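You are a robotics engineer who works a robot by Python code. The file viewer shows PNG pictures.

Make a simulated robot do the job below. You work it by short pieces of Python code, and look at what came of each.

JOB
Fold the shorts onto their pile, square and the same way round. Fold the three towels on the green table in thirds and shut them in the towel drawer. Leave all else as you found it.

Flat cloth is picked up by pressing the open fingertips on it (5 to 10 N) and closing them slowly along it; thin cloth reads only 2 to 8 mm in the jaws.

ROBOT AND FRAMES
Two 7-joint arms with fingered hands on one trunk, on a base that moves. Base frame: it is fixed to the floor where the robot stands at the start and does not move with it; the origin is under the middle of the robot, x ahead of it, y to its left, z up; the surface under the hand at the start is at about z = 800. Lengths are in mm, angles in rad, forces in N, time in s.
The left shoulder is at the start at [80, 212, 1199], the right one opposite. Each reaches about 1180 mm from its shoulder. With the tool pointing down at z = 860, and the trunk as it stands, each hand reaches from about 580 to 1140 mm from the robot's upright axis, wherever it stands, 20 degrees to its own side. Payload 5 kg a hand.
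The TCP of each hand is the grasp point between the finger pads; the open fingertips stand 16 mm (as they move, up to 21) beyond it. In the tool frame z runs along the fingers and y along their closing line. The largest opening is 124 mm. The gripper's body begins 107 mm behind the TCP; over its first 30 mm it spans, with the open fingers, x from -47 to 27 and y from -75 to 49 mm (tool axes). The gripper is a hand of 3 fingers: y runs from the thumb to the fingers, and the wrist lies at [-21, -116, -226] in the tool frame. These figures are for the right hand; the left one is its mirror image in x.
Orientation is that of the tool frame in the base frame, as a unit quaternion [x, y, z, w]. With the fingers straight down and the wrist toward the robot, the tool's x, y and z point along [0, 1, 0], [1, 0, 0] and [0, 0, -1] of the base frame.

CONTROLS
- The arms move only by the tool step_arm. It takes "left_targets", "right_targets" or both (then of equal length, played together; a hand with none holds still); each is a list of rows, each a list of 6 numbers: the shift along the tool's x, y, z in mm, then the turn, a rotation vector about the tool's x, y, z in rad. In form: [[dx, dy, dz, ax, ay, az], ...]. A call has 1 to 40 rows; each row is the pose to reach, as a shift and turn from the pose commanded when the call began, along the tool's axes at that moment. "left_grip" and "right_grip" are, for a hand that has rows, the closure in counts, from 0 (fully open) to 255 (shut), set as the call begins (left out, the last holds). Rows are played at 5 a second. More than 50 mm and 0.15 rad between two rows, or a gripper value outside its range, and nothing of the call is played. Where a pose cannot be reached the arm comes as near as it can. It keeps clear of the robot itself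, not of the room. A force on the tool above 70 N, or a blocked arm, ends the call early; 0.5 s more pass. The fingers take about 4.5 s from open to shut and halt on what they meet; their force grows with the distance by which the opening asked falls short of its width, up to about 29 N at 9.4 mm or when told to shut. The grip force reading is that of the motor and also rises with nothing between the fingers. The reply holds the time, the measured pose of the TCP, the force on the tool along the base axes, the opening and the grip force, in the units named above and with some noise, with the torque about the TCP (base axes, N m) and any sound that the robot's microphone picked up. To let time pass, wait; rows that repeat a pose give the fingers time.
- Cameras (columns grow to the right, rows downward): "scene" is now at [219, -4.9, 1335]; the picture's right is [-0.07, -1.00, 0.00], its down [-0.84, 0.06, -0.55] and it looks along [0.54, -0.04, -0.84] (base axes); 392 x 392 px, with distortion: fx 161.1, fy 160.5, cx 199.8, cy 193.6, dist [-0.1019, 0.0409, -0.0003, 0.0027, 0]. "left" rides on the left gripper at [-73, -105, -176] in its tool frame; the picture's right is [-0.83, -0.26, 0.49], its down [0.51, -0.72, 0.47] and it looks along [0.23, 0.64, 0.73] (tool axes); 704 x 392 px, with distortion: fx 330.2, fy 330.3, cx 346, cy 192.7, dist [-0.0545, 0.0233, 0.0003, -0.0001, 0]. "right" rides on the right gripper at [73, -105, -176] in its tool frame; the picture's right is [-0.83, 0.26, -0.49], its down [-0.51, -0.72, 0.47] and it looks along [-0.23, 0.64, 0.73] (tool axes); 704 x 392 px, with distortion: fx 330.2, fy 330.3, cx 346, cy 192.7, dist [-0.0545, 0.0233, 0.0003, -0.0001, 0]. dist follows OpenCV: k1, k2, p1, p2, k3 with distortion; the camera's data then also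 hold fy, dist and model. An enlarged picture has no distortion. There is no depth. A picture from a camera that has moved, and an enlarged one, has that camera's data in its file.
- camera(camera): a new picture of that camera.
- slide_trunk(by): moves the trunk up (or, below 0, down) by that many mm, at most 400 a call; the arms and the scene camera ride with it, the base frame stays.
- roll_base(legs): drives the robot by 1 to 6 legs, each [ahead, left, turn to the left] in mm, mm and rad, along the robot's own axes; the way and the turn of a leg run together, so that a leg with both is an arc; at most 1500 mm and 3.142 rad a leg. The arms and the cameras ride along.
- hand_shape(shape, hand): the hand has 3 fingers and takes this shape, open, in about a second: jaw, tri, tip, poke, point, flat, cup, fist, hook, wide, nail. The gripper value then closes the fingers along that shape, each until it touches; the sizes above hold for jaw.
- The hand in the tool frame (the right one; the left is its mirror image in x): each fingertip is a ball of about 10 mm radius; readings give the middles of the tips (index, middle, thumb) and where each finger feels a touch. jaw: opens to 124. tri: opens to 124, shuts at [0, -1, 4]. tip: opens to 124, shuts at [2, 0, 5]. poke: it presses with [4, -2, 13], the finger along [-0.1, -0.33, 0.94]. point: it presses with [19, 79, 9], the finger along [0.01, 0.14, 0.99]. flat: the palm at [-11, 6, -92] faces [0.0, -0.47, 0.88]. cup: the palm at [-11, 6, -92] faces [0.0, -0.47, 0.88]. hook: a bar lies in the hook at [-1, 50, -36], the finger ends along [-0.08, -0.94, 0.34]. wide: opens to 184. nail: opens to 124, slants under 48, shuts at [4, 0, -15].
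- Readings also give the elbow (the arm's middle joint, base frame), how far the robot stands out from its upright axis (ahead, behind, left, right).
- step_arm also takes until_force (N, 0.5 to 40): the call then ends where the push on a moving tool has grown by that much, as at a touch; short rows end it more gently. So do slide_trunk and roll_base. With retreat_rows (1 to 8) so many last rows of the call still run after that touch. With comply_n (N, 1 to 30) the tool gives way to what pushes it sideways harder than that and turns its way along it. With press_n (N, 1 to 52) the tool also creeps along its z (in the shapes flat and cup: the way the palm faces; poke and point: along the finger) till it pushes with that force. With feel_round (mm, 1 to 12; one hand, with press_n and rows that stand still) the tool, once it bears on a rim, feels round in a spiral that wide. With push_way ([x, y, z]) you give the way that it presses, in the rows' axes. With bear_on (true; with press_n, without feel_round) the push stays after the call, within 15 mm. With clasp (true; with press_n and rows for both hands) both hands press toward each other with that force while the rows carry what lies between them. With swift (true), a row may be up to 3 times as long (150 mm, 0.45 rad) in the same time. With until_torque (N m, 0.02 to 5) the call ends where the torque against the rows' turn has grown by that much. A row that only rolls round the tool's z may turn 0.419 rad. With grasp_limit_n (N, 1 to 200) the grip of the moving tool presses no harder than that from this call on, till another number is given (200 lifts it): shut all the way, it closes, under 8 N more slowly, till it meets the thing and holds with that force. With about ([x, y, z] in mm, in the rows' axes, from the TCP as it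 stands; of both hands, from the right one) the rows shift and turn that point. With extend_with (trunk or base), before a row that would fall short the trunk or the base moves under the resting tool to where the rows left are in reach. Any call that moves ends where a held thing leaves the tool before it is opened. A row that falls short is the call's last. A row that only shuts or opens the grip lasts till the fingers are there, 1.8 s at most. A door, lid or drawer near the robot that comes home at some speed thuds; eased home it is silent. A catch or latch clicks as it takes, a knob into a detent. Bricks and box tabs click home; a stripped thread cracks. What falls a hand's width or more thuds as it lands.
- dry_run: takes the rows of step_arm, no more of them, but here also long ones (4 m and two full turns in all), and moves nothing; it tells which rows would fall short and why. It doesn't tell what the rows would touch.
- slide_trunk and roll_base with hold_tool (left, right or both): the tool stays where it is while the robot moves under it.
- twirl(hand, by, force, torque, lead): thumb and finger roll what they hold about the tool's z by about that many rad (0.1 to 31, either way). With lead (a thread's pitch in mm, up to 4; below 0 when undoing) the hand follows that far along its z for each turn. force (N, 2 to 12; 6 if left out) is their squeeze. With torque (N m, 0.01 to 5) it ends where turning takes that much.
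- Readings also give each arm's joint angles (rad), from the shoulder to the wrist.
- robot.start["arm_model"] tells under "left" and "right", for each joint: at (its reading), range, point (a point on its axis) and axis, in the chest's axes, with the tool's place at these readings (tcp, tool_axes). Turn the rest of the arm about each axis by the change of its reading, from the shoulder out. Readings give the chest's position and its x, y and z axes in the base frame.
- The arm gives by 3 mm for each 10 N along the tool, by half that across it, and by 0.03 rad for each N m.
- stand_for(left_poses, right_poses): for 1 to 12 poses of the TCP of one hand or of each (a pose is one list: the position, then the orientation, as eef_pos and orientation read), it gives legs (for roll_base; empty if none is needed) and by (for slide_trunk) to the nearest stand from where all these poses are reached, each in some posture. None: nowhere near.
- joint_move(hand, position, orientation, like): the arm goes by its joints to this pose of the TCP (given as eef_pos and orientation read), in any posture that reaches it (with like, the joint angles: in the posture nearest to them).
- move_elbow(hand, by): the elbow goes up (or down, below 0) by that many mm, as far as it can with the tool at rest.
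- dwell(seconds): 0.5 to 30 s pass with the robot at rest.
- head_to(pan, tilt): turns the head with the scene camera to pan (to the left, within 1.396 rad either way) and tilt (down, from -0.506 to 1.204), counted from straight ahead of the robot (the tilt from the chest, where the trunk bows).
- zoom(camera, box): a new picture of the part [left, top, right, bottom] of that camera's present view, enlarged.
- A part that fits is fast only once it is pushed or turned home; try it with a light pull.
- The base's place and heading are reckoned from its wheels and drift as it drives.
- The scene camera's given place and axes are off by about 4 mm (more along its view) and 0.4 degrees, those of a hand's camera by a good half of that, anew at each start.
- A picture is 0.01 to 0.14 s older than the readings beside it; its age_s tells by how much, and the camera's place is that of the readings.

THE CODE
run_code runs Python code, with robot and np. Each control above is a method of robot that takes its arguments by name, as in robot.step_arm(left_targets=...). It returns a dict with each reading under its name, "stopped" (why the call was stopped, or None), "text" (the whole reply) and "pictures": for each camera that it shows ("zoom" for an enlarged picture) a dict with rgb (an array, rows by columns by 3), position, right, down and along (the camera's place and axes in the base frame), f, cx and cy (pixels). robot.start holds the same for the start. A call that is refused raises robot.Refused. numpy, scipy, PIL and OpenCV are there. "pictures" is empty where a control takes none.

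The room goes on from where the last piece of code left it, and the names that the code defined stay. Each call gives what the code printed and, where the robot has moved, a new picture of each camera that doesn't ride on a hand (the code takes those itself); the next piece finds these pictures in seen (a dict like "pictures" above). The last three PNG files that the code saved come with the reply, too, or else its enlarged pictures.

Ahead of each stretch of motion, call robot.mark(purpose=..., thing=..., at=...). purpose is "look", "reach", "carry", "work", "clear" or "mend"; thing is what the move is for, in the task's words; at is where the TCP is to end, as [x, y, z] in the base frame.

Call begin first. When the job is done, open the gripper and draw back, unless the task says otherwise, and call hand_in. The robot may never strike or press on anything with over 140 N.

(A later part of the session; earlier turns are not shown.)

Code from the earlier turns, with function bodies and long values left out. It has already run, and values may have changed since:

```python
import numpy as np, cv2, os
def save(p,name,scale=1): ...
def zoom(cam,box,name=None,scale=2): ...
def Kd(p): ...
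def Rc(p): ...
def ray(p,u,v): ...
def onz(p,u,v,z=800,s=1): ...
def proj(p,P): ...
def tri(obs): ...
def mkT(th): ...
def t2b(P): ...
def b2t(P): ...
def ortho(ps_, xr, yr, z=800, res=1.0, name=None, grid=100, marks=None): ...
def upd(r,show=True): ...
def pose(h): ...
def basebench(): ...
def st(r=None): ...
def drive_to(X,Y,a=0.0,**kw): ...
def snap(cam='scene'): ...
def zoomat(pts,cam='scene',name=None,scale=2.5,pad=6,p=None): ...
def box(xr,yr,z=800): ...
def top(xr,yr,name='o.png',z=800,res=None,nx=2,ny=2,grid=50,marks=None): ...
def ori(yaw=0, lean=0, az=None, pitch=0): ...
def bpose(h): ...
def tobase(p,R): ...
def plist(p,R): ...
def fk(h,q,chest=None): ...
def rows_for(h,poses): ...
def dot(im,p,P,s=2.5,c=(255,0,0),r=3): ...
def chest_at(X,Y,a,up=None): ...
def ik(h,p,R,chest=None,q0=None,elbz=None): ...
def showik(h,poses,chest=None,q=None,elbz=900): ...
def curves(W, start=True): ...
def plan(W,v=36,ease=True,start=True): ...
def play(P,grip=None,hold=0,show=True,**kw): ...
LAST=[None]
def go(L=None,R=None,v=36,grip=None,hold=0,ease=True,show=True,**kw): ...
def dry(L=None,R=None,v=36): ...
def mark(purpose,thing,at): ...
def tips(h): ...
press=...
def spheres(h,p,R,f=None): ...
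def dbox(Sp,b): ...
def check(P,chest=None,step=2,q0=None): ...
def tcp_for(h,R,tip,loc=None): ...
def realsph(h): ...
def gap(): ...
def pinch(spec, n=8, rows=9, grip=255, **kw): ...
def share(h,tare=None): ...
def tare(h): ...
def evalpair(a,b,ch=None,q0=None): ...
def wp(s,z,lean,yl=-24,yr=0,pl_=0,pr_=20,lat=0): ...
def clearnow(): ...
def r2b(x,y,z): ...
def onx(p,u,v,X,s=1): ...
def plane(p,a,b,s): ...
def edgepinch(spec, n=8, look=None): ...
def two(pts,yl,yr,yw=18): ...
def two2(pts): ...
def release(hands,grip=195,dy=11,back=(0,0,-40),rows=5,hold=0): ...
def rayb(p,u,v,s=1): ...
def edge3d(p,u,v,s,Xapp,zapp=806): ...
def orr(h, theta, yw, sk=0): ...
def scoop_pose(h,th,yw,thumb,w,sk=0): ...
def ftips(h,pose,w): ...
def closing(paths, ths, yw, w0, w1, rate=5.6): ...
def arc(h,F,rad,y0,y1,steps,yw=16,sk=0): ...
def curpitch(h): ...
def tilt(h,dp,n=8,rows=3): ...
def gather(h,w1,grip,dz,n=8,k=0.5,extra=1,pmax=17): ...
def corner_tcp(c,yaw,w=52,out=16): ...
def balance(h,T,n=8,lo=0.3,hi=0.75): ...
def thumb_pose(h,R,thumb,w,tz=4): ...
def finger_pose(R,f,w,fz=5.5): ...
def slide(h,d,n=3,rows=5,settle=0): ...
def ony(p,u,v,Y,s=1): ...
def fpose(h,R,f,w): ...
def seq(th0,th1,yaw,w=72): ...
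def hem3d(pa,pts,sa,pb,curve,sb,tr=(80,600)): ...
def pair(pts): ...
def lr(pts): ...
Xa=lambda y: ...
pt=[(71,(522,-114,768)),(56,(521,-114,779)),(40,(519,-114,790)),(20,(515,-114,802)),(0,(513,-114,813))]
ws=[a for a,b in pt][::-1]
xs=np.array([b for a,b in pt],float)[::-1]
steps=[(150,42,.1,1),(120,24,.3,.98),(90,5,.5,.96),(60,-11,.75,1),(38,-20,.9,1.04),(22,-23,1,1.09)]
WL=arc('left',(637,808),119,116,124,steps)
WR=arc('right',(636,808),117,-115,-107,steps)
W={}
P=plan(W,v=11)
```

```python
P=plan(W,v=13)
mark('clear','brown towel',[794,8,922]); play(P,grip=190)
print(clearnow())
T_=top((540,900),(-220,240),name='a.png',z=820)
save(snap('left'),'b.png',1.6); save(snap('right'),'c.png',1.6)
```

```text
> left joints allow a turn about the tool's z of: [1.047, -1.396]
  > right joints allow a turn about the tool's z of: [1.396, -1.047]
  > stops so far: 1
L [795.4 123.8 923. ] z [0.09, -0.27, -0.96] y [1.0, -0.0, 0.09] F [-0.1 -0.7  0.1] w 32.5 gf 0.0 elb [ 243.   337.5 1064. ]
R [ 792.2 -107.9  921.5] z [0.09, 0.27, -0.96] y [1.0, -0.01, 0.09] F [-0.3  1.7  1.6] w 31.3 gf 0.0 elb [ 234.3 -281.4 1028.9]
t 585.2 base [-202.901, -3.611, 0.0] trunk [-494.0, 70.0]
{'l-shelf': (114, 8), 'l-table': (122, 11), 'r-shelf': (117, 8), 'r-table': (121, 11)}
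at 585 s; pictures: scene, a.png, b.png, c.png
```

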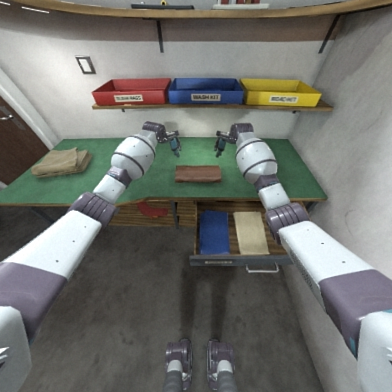

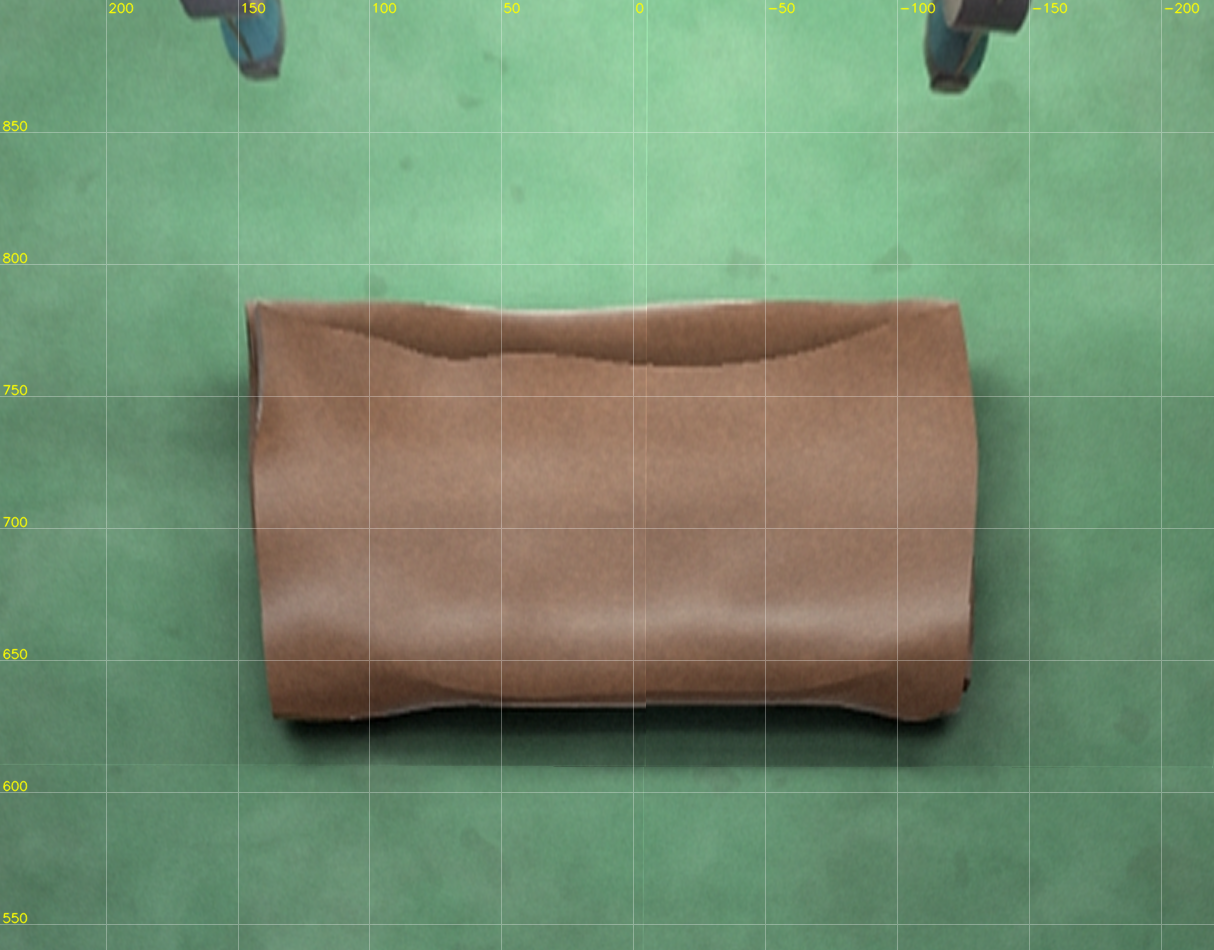

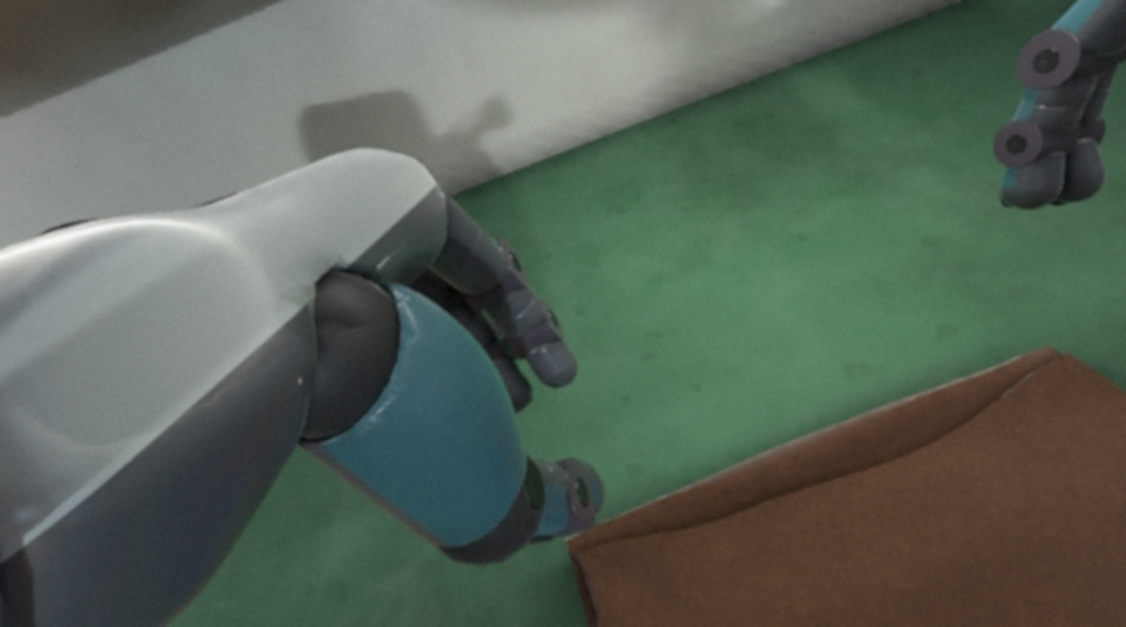

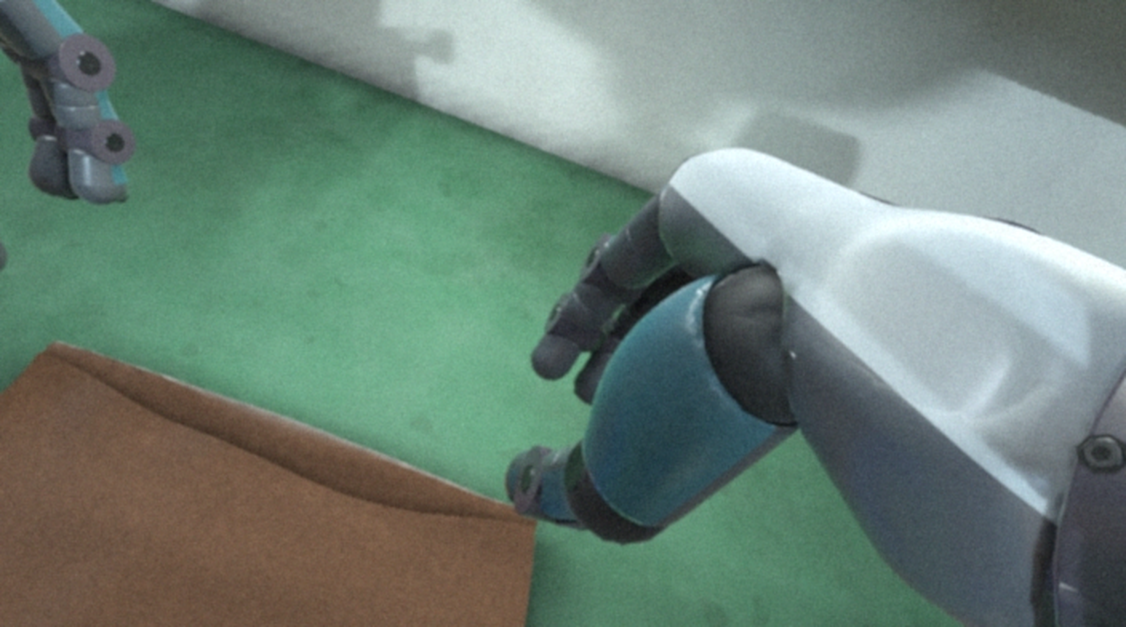

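```python
pr=snap('right')
print('right edge',[b2t(onz(pr,u,v,820,1.6)).tolist() for u,v in ((535,523),(531,575),(527,624))],'far fold',b2t(onz(pr,300,418,820,1.6)))
WR=[(np.array([765,-115,930.]),ori(30,pitch=5,lean=10,az=110)),(np.array([725,-112,930.]),ori(65,pitch=6)),(np.array([708,-107,925.]),ori(89,pitch=6))]
WL=[(np.array([745,175,940.]),orr('left',10,16)),(np.array([660,250,960.]),ori(-14,pitch=20,lean=6,az=-100)),(np.array([590,300,975.]),ori(-10,pitch=25))]
P=plan({'left':WL,'right':WR},v=36); check(P); print(len(P['left'])); print(dry(L=WL,R=WR))
Tr=top((200,600),(-620,60),name='a.png',z=705,nx=1)
```

```text
right edge [[792.0662457247732, -124.65667683844278, 820.0], [765.6927886120251, -129.70521074713477, 820.0], [743.5416256564722, -133.82959507624787, 820.0]] far fold [801.3  16.4 820. ]
left ik err 0.0 margin 0.61 end elbow [  18.1  561.4 1026.3]
right ik err 0.0 margin 0.45 end elbow [ 285.6 -281.5 1120.8]
   arms apart 154
16
dry 16 rows: every row is in reach
True
at 585 s; pictures: scene, a.png
```

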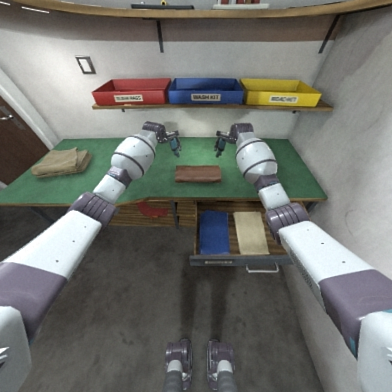

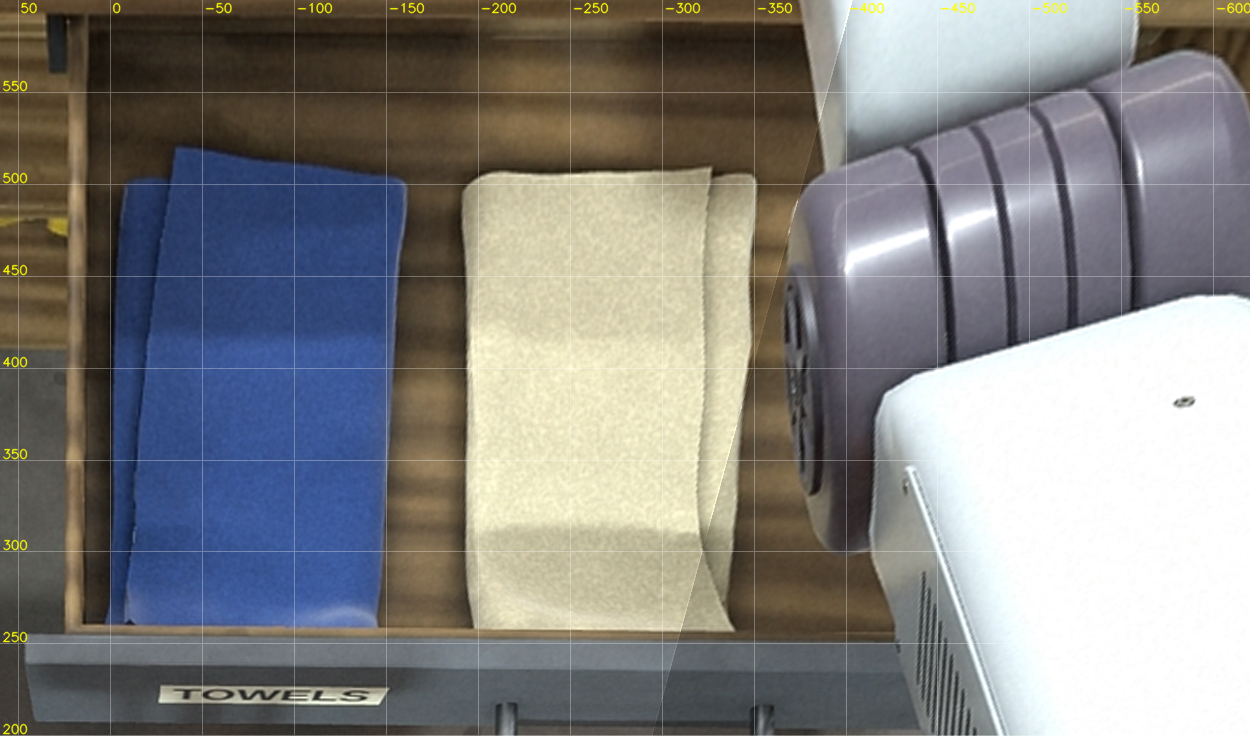

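```python
WR=[(np.array([768,-114,930.]),ori(30,pitch=5,lean=10,az=110)),(np.array([730,-112,930.]),ori(65,pitch=6)),(np.array([713,-109,925.]),ori(89,pitch=6))]
P=plan({'left':WL,'right':WR},v=36)
mark('reach','brown towel',[713,-109,835]); play(P,grip={'left':190,'right':127},show=False)
upd(robot.slide_trunk(by=-50))
print(tips('right'),clearnow())
pr=snap('right'); save(pr,'b.png',1.6)
ortho([pr],(600,830),(-200,100),z=820,res=0.3,name='a.png',grid=25);
```

```text
> stops so far: 1
L [589.6 299.7 926.8] z [0.42, -0.08, -0.91] y [0.89, -0.16, 0.42] F [-0.4  0.2  0.7] w 32.5 gf 0.0 elb [ 19.4 536.4 935. ]
R [ 712.6 -108.8  876.5] z [0.0, 0.1, -0.99] y [0.02, 0.99, 0.1] F [-0.7  2.1  0.5] w 58.6 gf 0.0 elb [ 292.  -270.7 1040.1]
t 590.1 base [-202.901, -3.611, 0.0] trunk [-444.0, 120.0]
[[ 704.8  -67.4  876.5]
 [ 729.2  -68.5  875.4]
 [ 712.1 -149.8  868.4]] {'l-table': (113, 11), 'r-shelf': (100, 14), 'r-table': (76, 11)}
at 590 s; pictures: scene, b.png, a.png
```

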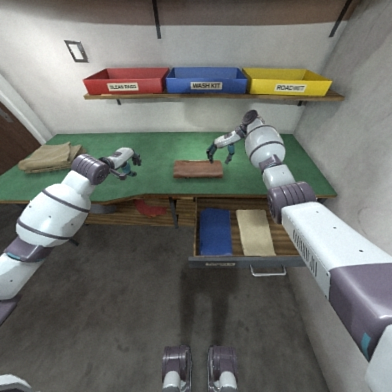

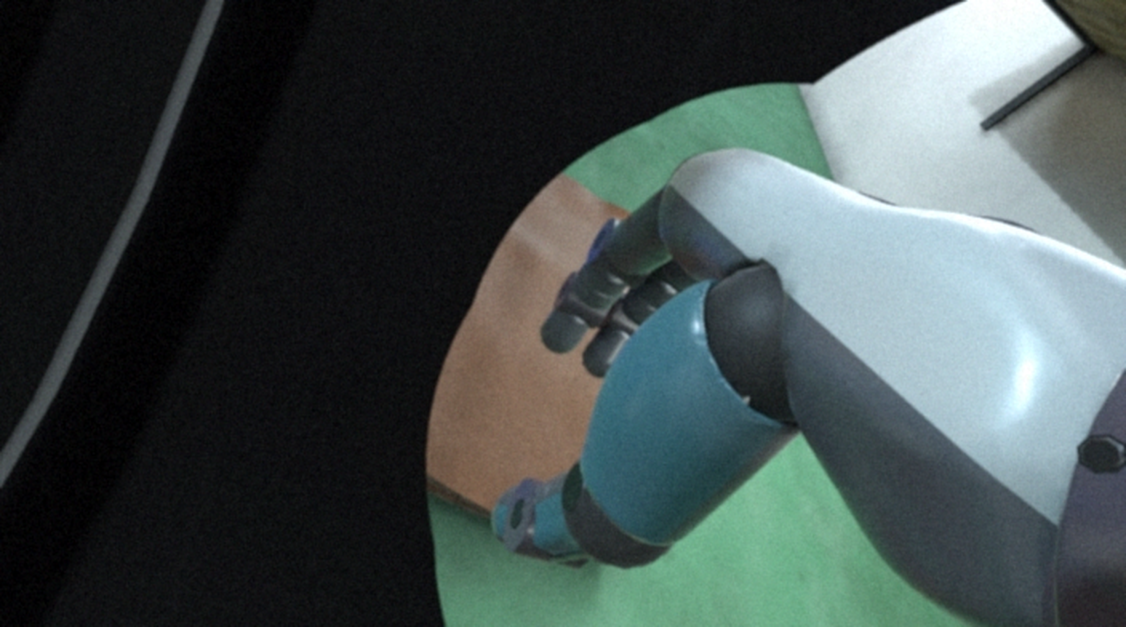

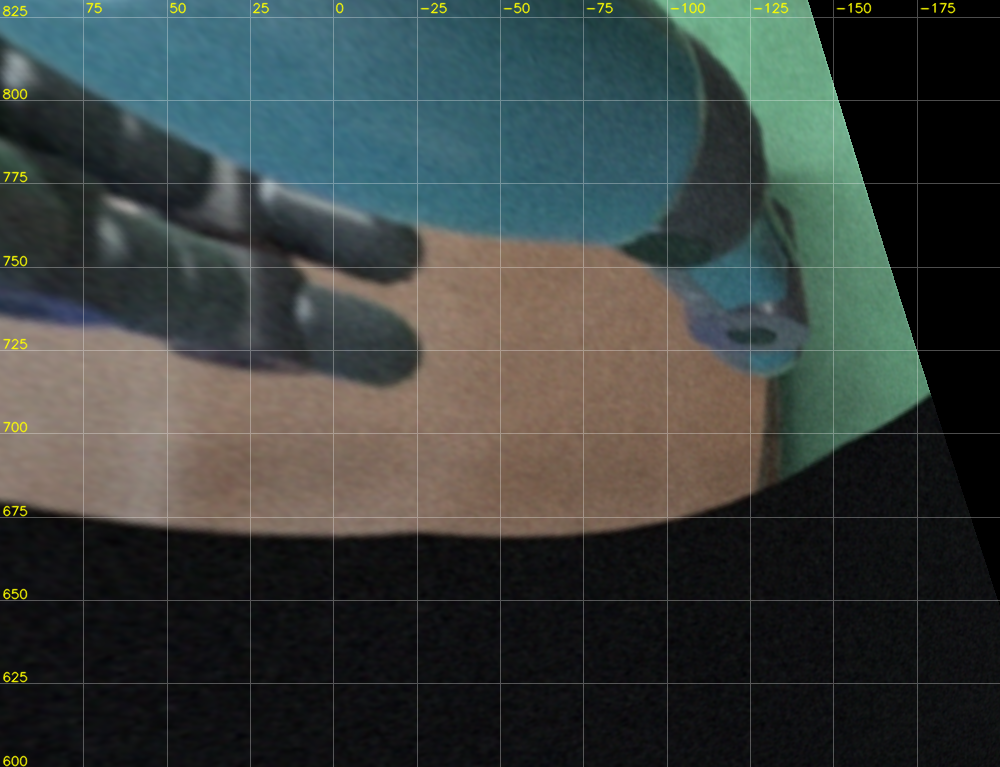

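```python
WR=[(np.array([713,-109,826.]),ori(89,pitch=6))]
P=plan({'right':WR},v=18); check(P)
if dry(R=WR,v=18):
    play(P,show=False); TR=tare('right'); print(TR)
    press(['right'],n=8,rows=5); print(balance('right',TR,8)); print(tips('right'),curpitch('right'))
    zoomat(box((660,770),(-190,-40),820),'scene','a.png',2.2); save(snap('right'),'b.png',1.6); save(snap('left'),'c.png',1.6)
```

```text
right ik err 0.0 margin 0.38 end elbow [ 289.2 -265.6 1033.1]
   ('right', 'table') (25, 'row', 2, 'sph', 11)
dry 3 rows: every row is in reach
(array([-0.7,  1.8,  2.2]), array([-0.2, -0.1, -0. ]))
  > right joints allow a turn about the tool's z of: [3.491, -0.175]
  > stops so far: 1
L [588.8 299.9 925.7] z [0.42, -0.08, -0.91] y [0.89, -0.16, 0.42] F [-0.2 -0.6  0.7] w 32.5 gf 0.1 elb [ 18.5 536.6 934.1]
R [ 713.5 -109.3  824.8] z [0.0, 0.1, -0.99] y [0.01, 0.99, 0.1] F [-1.   0.9  7.5] w 62.0 gf 0.0 elb [ 290.4 -264.5 1035. ]
t 592.2 base [-202.901, -3.611, 0.002] trunk [-444.0, 120.0]
right N 5.4 fingers 0.7 thumb 4.7 Fy -0.3
right N 5.4 fingers 3.4 thumb 2.0 Fy -0.2
True
[[ 705.4  -68.   823.6]
 [ 728.8  -69.1  822.3]
 [ 712.9 -150.6  816.6]] 5.210422164530536
at 593 s; pictures: scene, a.png, b.png, c.png
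```

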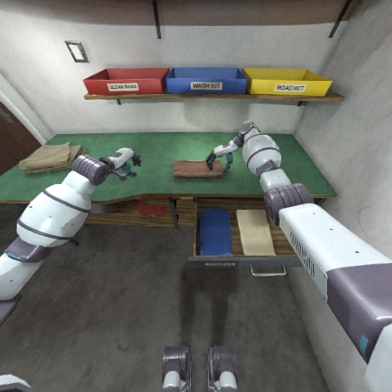

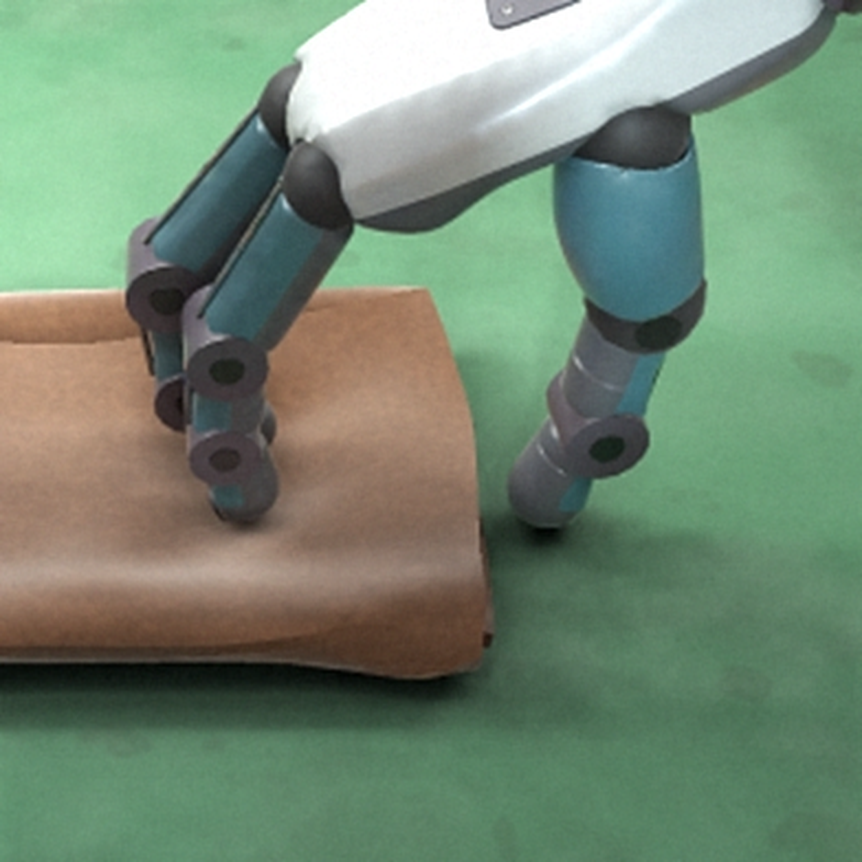

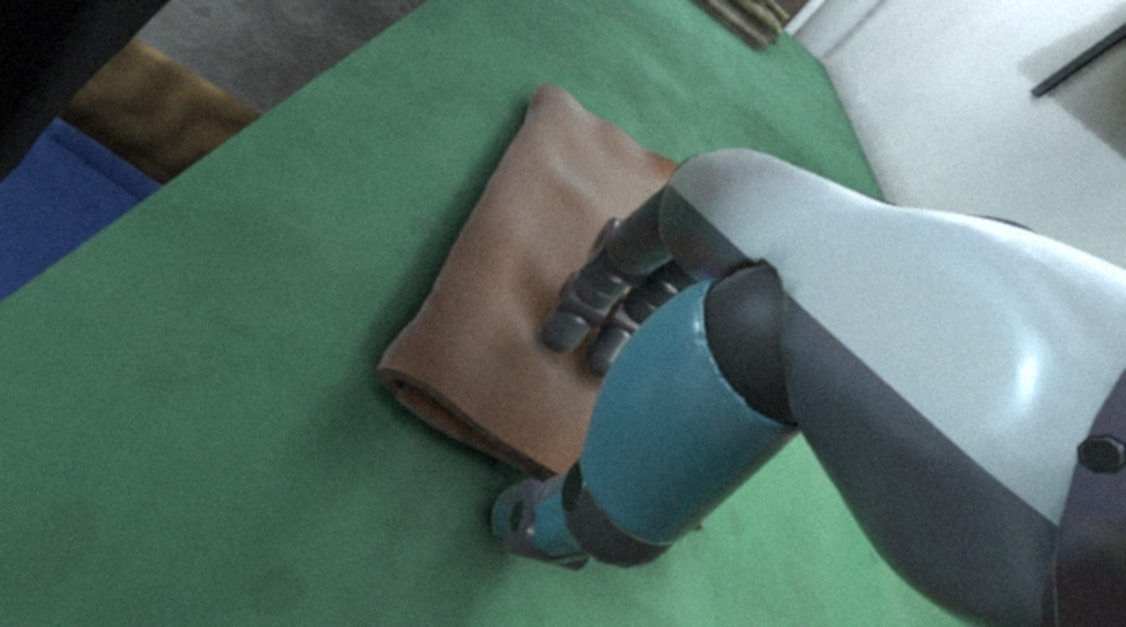

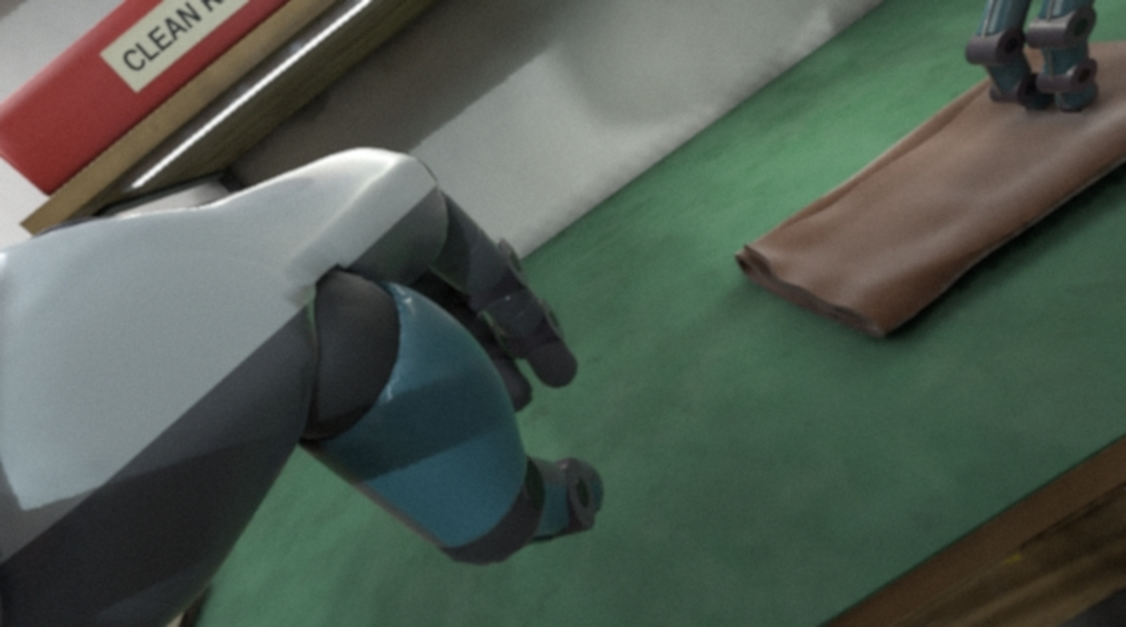

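```python
gather('right',30,196,6.6,n=9.5); share('right',TR); print(tips('right'),curpitch('right'))
zoomat(box((660,770),(-190,-40),820),'scene','a.png',2.2); save(snap('right'),'b.png',1.6)
```

```text
> right joints allow a turn about the tool's z of: [3.491, -0.175]
  > stops so far: 1
L [588.5 300.1 926. ] z [0.42, -0.08, -0.91] y [0.89, -0.16, 0.42] F [-0.2 -0.7  0.4] w 32.5 gf 0.2 elb [ 18.5 536.6 934.1]
R [713.7 -90.9 823.2] z [0.0, 0.15, -0.99] y [0.01, 0.99, 0.15] F [-2.1  3.6  9.3] w 24.5 gf 3.5 elb [ 291.  -255.9 1035. ]
t 594.9 base [-202.943, -3.702, 0.0] trunk [-444.0, 120.0]
right N 6.8 fingers 4.8 thumb 2.0 Fy 2.8
[[ 704.7  -72.7  822.7]
 [ 729.8  -69.5  823.1]
 [ 713.1 -106.   820.6]] 8.43354857583534
at 595 s; pictures: scene, a.png, b.png
```

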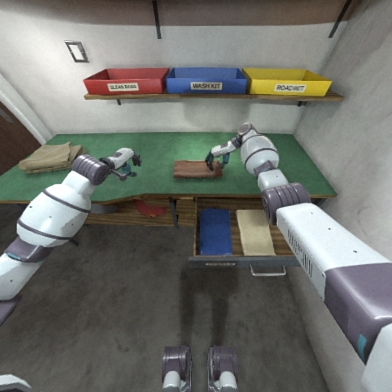

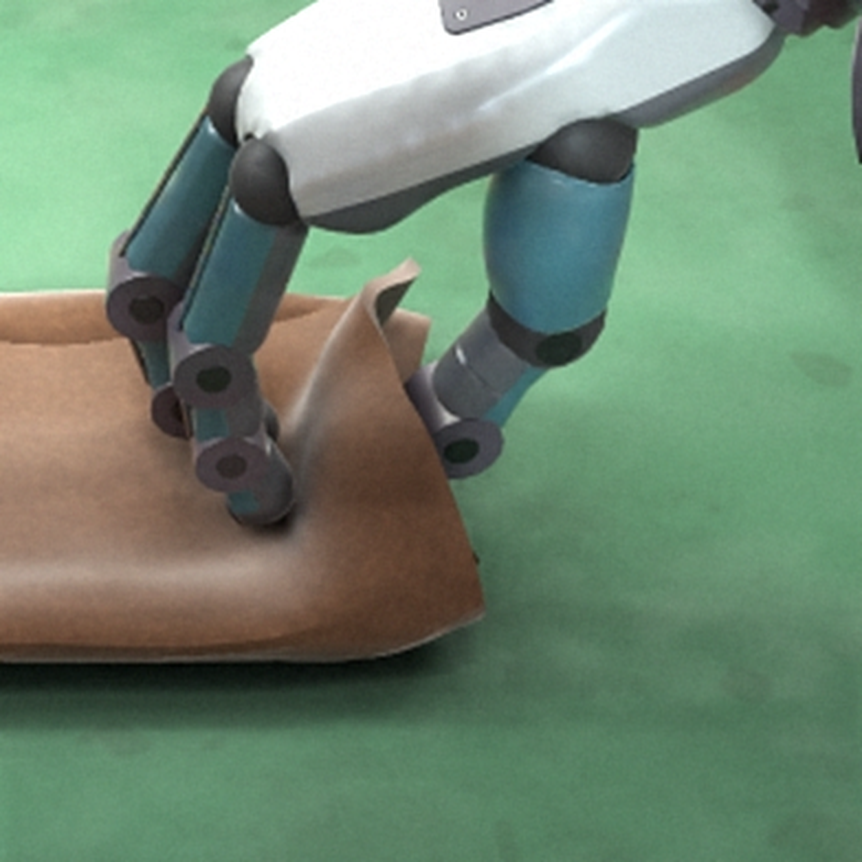

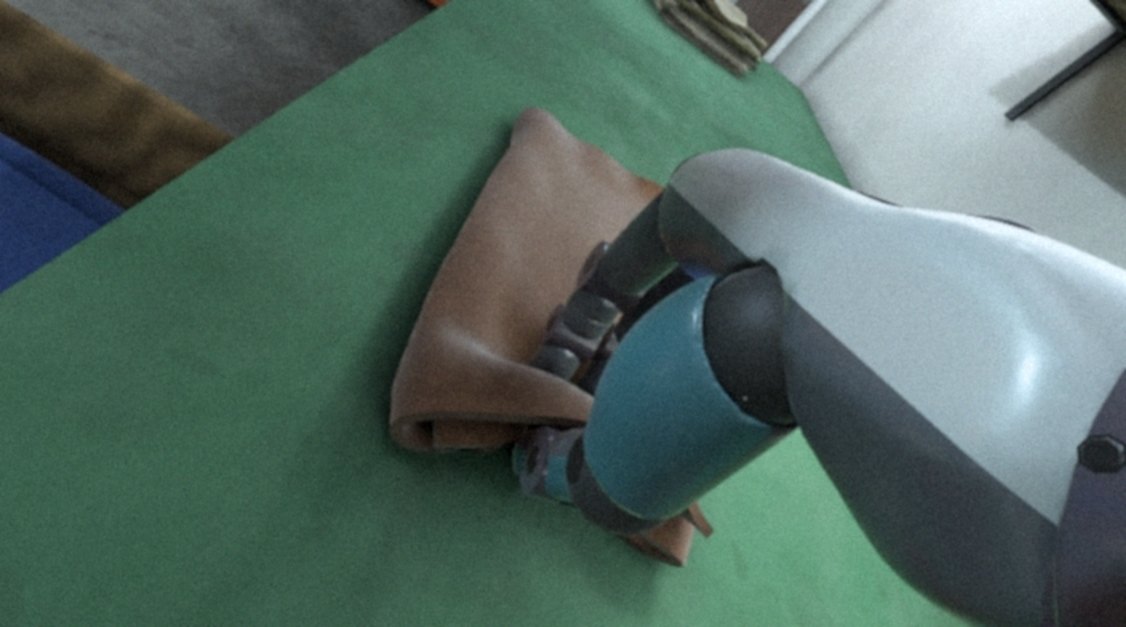

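```python
zoom('right',[230,220,400,320],'a.png',1.6)
zoomat(box((680,740),(-150,-80),820),'scene','b.png',2.2)
zoom('left',[560,0,704,110],'c.png',1.6)
print(LAST[0]['text'])
```

```text
t: 594.9
left_eef_pos: [410.9, 517.3, 926.0]
left_orientation: [0.598, 0.772, 0.171, 0.134]
left_wrist_force: [0.1, -0.7, 0.4]
left_torque: [0.07, 0.08, 0.1]
left_gripper_width: 32.5
left_gripper_force: 0.2
left_shape: jaw
left_fingertips: [[-7.5, 25.3, 5.6], [16.5, 25.9, 5.4], [-0.5, -27.1, 2.9]]
left_joint angles: [0.81, 0.775, -0.297, 1.951, 0.534, -0.934, 0.393]
left_elbow: [-205.9, 495.9, 934.1]
right_eef_pos: [687.1, 213.5, 823.2]
right_orientation: [-0.206, 0.976, 0.072, -0.015]
right_wrist_force: [-3.4, 2.4, 9.3]
right_torque: [-0.05, -0.21, -0.05]
right_gripper_width: 24.5
right_gripper_force: 3.5
right_shape: jaw
right_fingertips: [[9.3, 17.9, 3.2], [-15.8, 21.4, 3.3], [0.5, -15.3, 0.4]]
right_joint angles: [1.489, 0.106, -0.257, 0.625, 1.065, -1.564, -1.475]
right_elbow: [371.0, -112.0, 1035.0]
right joints allow a turn about the tool's z of: [3.491, -0.175]
trunk travel left (down, up): [-444.0, 120.0]
robot x, y, heading: [-183.1, -87.6, 0.428]
stands out: [980.0, 260.0, 640.0, 350.0]
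chest position: [-139.5, -65.2, 1259.3]
chest axes: [[0.817, 0.3712, -0.4412], [-0.4138, 0.9104, -0.0004], [0.4015, 0.1829, 0.8974]]
head pan, tilt: [0.0, 0.848]
stops so far: 1
at 595 s; pictures: a.png, b.png, c.png
```

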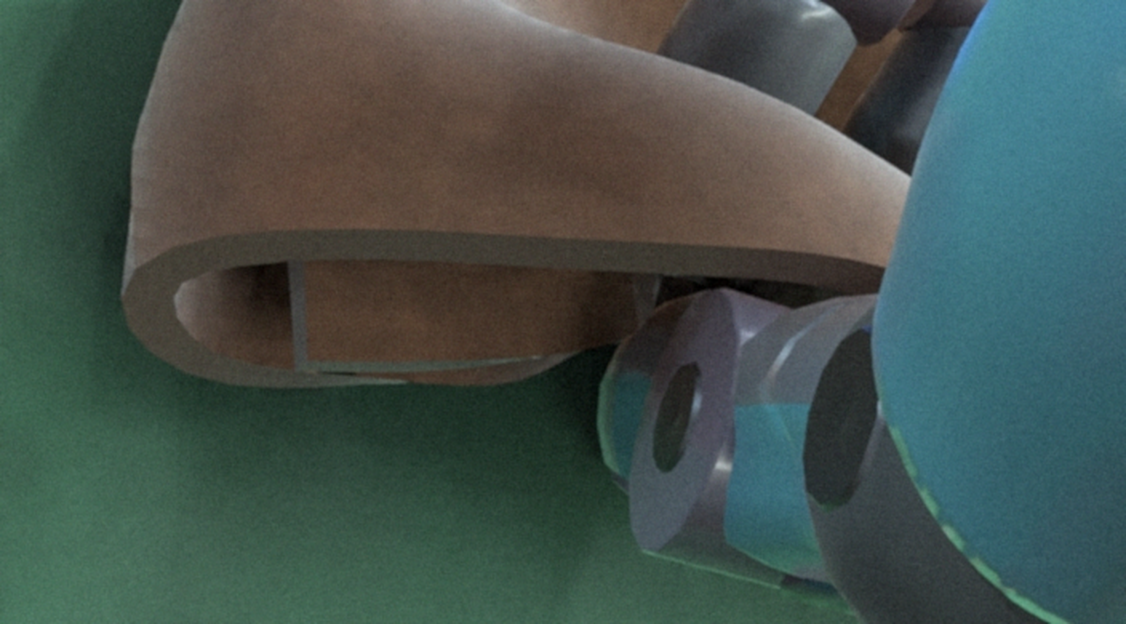

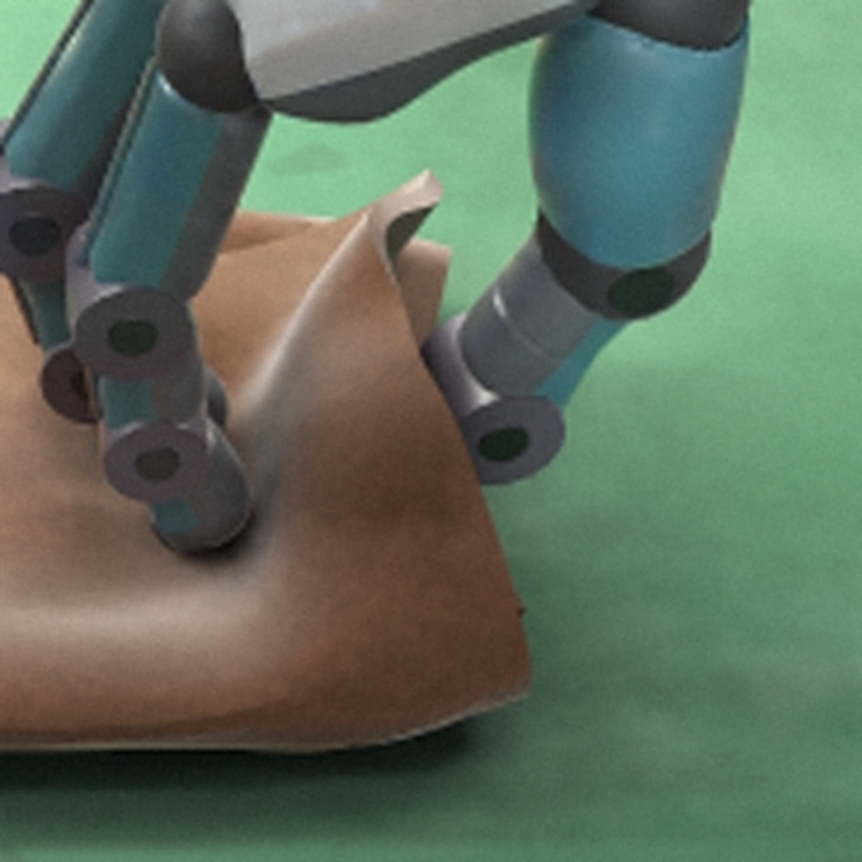

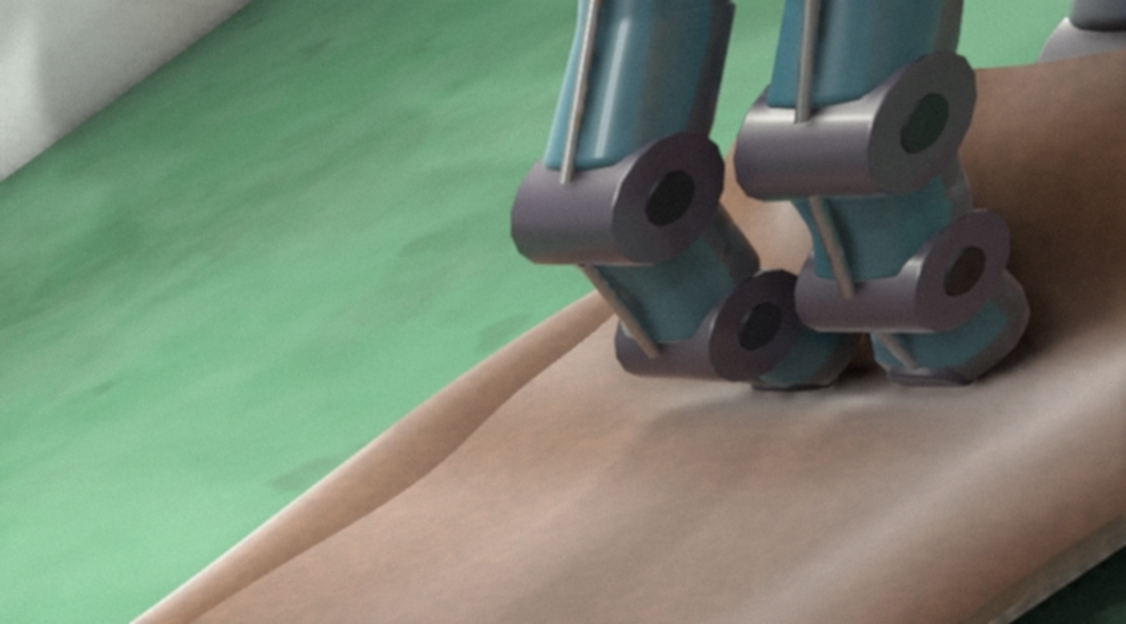

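```python
a=np.radians(curpitch('right'))
rows=[[0,float(5*u*np.cos(a)),float(5*u*np.sin(a)),float(-np.radians(5*min(1,u*1.6))),0,0] for u in (0.25,0.5,0.75,1,1,1,1)]
r=robot.step_arm(right_targets=rows,right_grip=255,press_n=9); upd(r); LAST[0]=r
share('right',TR); print(tips('right'),curpitch('right'))
zoom('right',[230,200,420,320],'a.png',1.6)
zoomat(box((660,770),(-170,-40),820),'scene','b.png',2.2);
```

```text
> right joints allow a turn about the tool's z of: [3.491, -0.175]
  > stops so far: 1
L [588.6 299.9 925.9] z [0.42, -0.08, -0.91] y [0.89, -0.16, 0.42] F [ 0.1 -0.3  0.3] w 32.5 gf 0.0 elb [ 18.5 536.6 934.1]
R [713.9 -88.1 822.8] z [0.01, 0.23, -0.97] y [0.01, 0.97, 0.23] F [-2.9 -0.1 10.1] w 12.7 gf 29.3 elb [ 290.5 -256.7 1034. ]
t 597.1 base [-202.901, -3.611, 0.002] trunk [-444.0, 120.0]
right N 8.1 fingers 5.5 thumb 2.7 Fy -0.0
[[705.3 -73.2 821.9]
 [728.8 -72.4 822.9]
 [712.6 -97.9 819.2]] 13.356973388504448
at 597 s; pictures: scene, a.png, b.png
```

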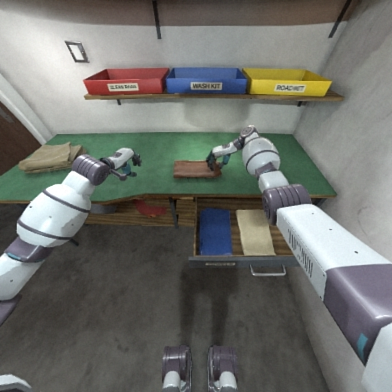

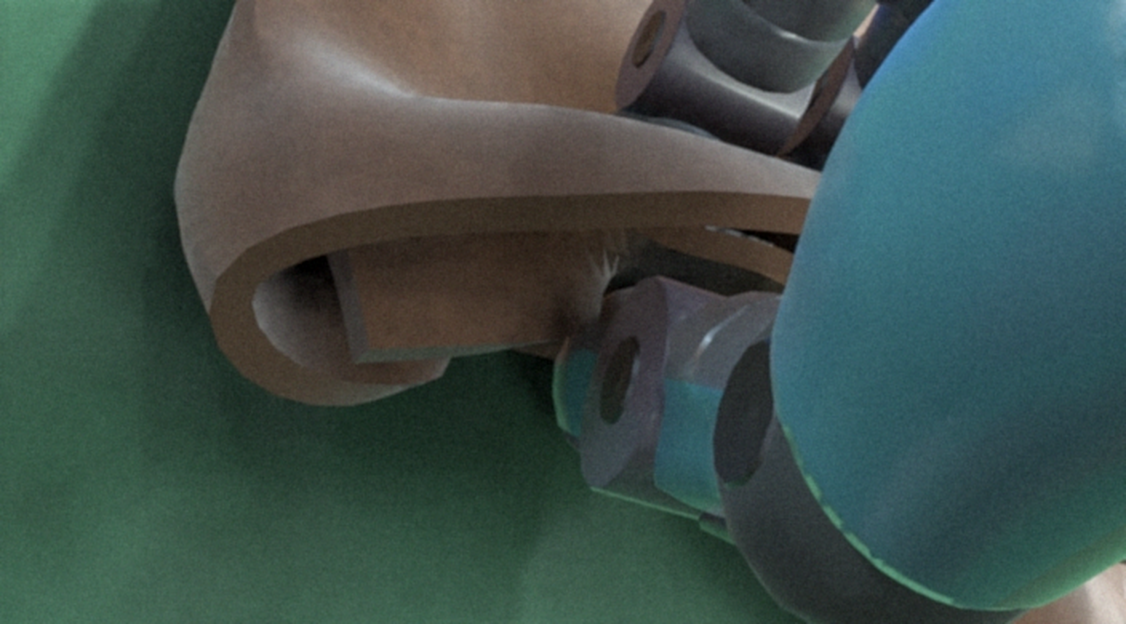

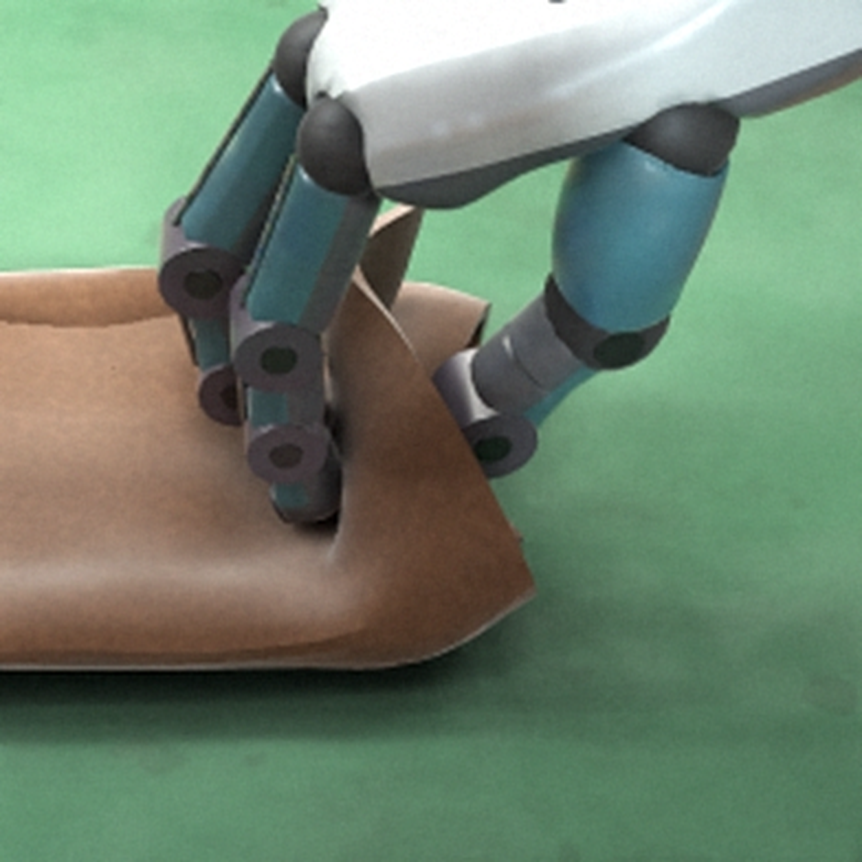

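```python
p,R=bpose('right')
WR=[(p+[0,1,22],R),(np.array([712,-74,890.]),ori(88,pitch=13))]
P=plan({'right':WR},v=18); check(P)
mark('carry','brown towel',[304,-462,750]); play(P)
zoom('right',[200,170,480,350],'a.png',1.6)
zoomat(box((630,800),(-170,150),830),'scene','b.png',2.2); save(snap('left'),'c.png',1.6)
```

```text
right ik err 0.0 margin 0.39 end elbow [ 288.1 -258.7 1031.3]
   ('right', 'table') (25, 'row', 0, 'sph', 11)
  > right joints allow a turn about the tool's z of: [3.665, -0.349]
  > stops so far: 1
L [589.6 300.  925. ] z [0.42, -0.08, -0.91] y [0.89, -0.16, 0.42] F [-0.2 -0.8  0.4] w 32.5 gf 0.1 elb [ 18.5 536.6 934.1]
R [712.  -72.5 884.9] z [0.01, 0.22, -0.97] y [0.03, 0.97, 0.22] F [-0.8  2.6  0. ] w 7.4 gf 28.8 elb [ 288.1 -257.7 1027.8]
t 599.0 base [-202.901, -3.611, 0.0] trunk [-444.0, 120.0]
at 599 s; pictures: scene, a.png, b.png, c.png
```

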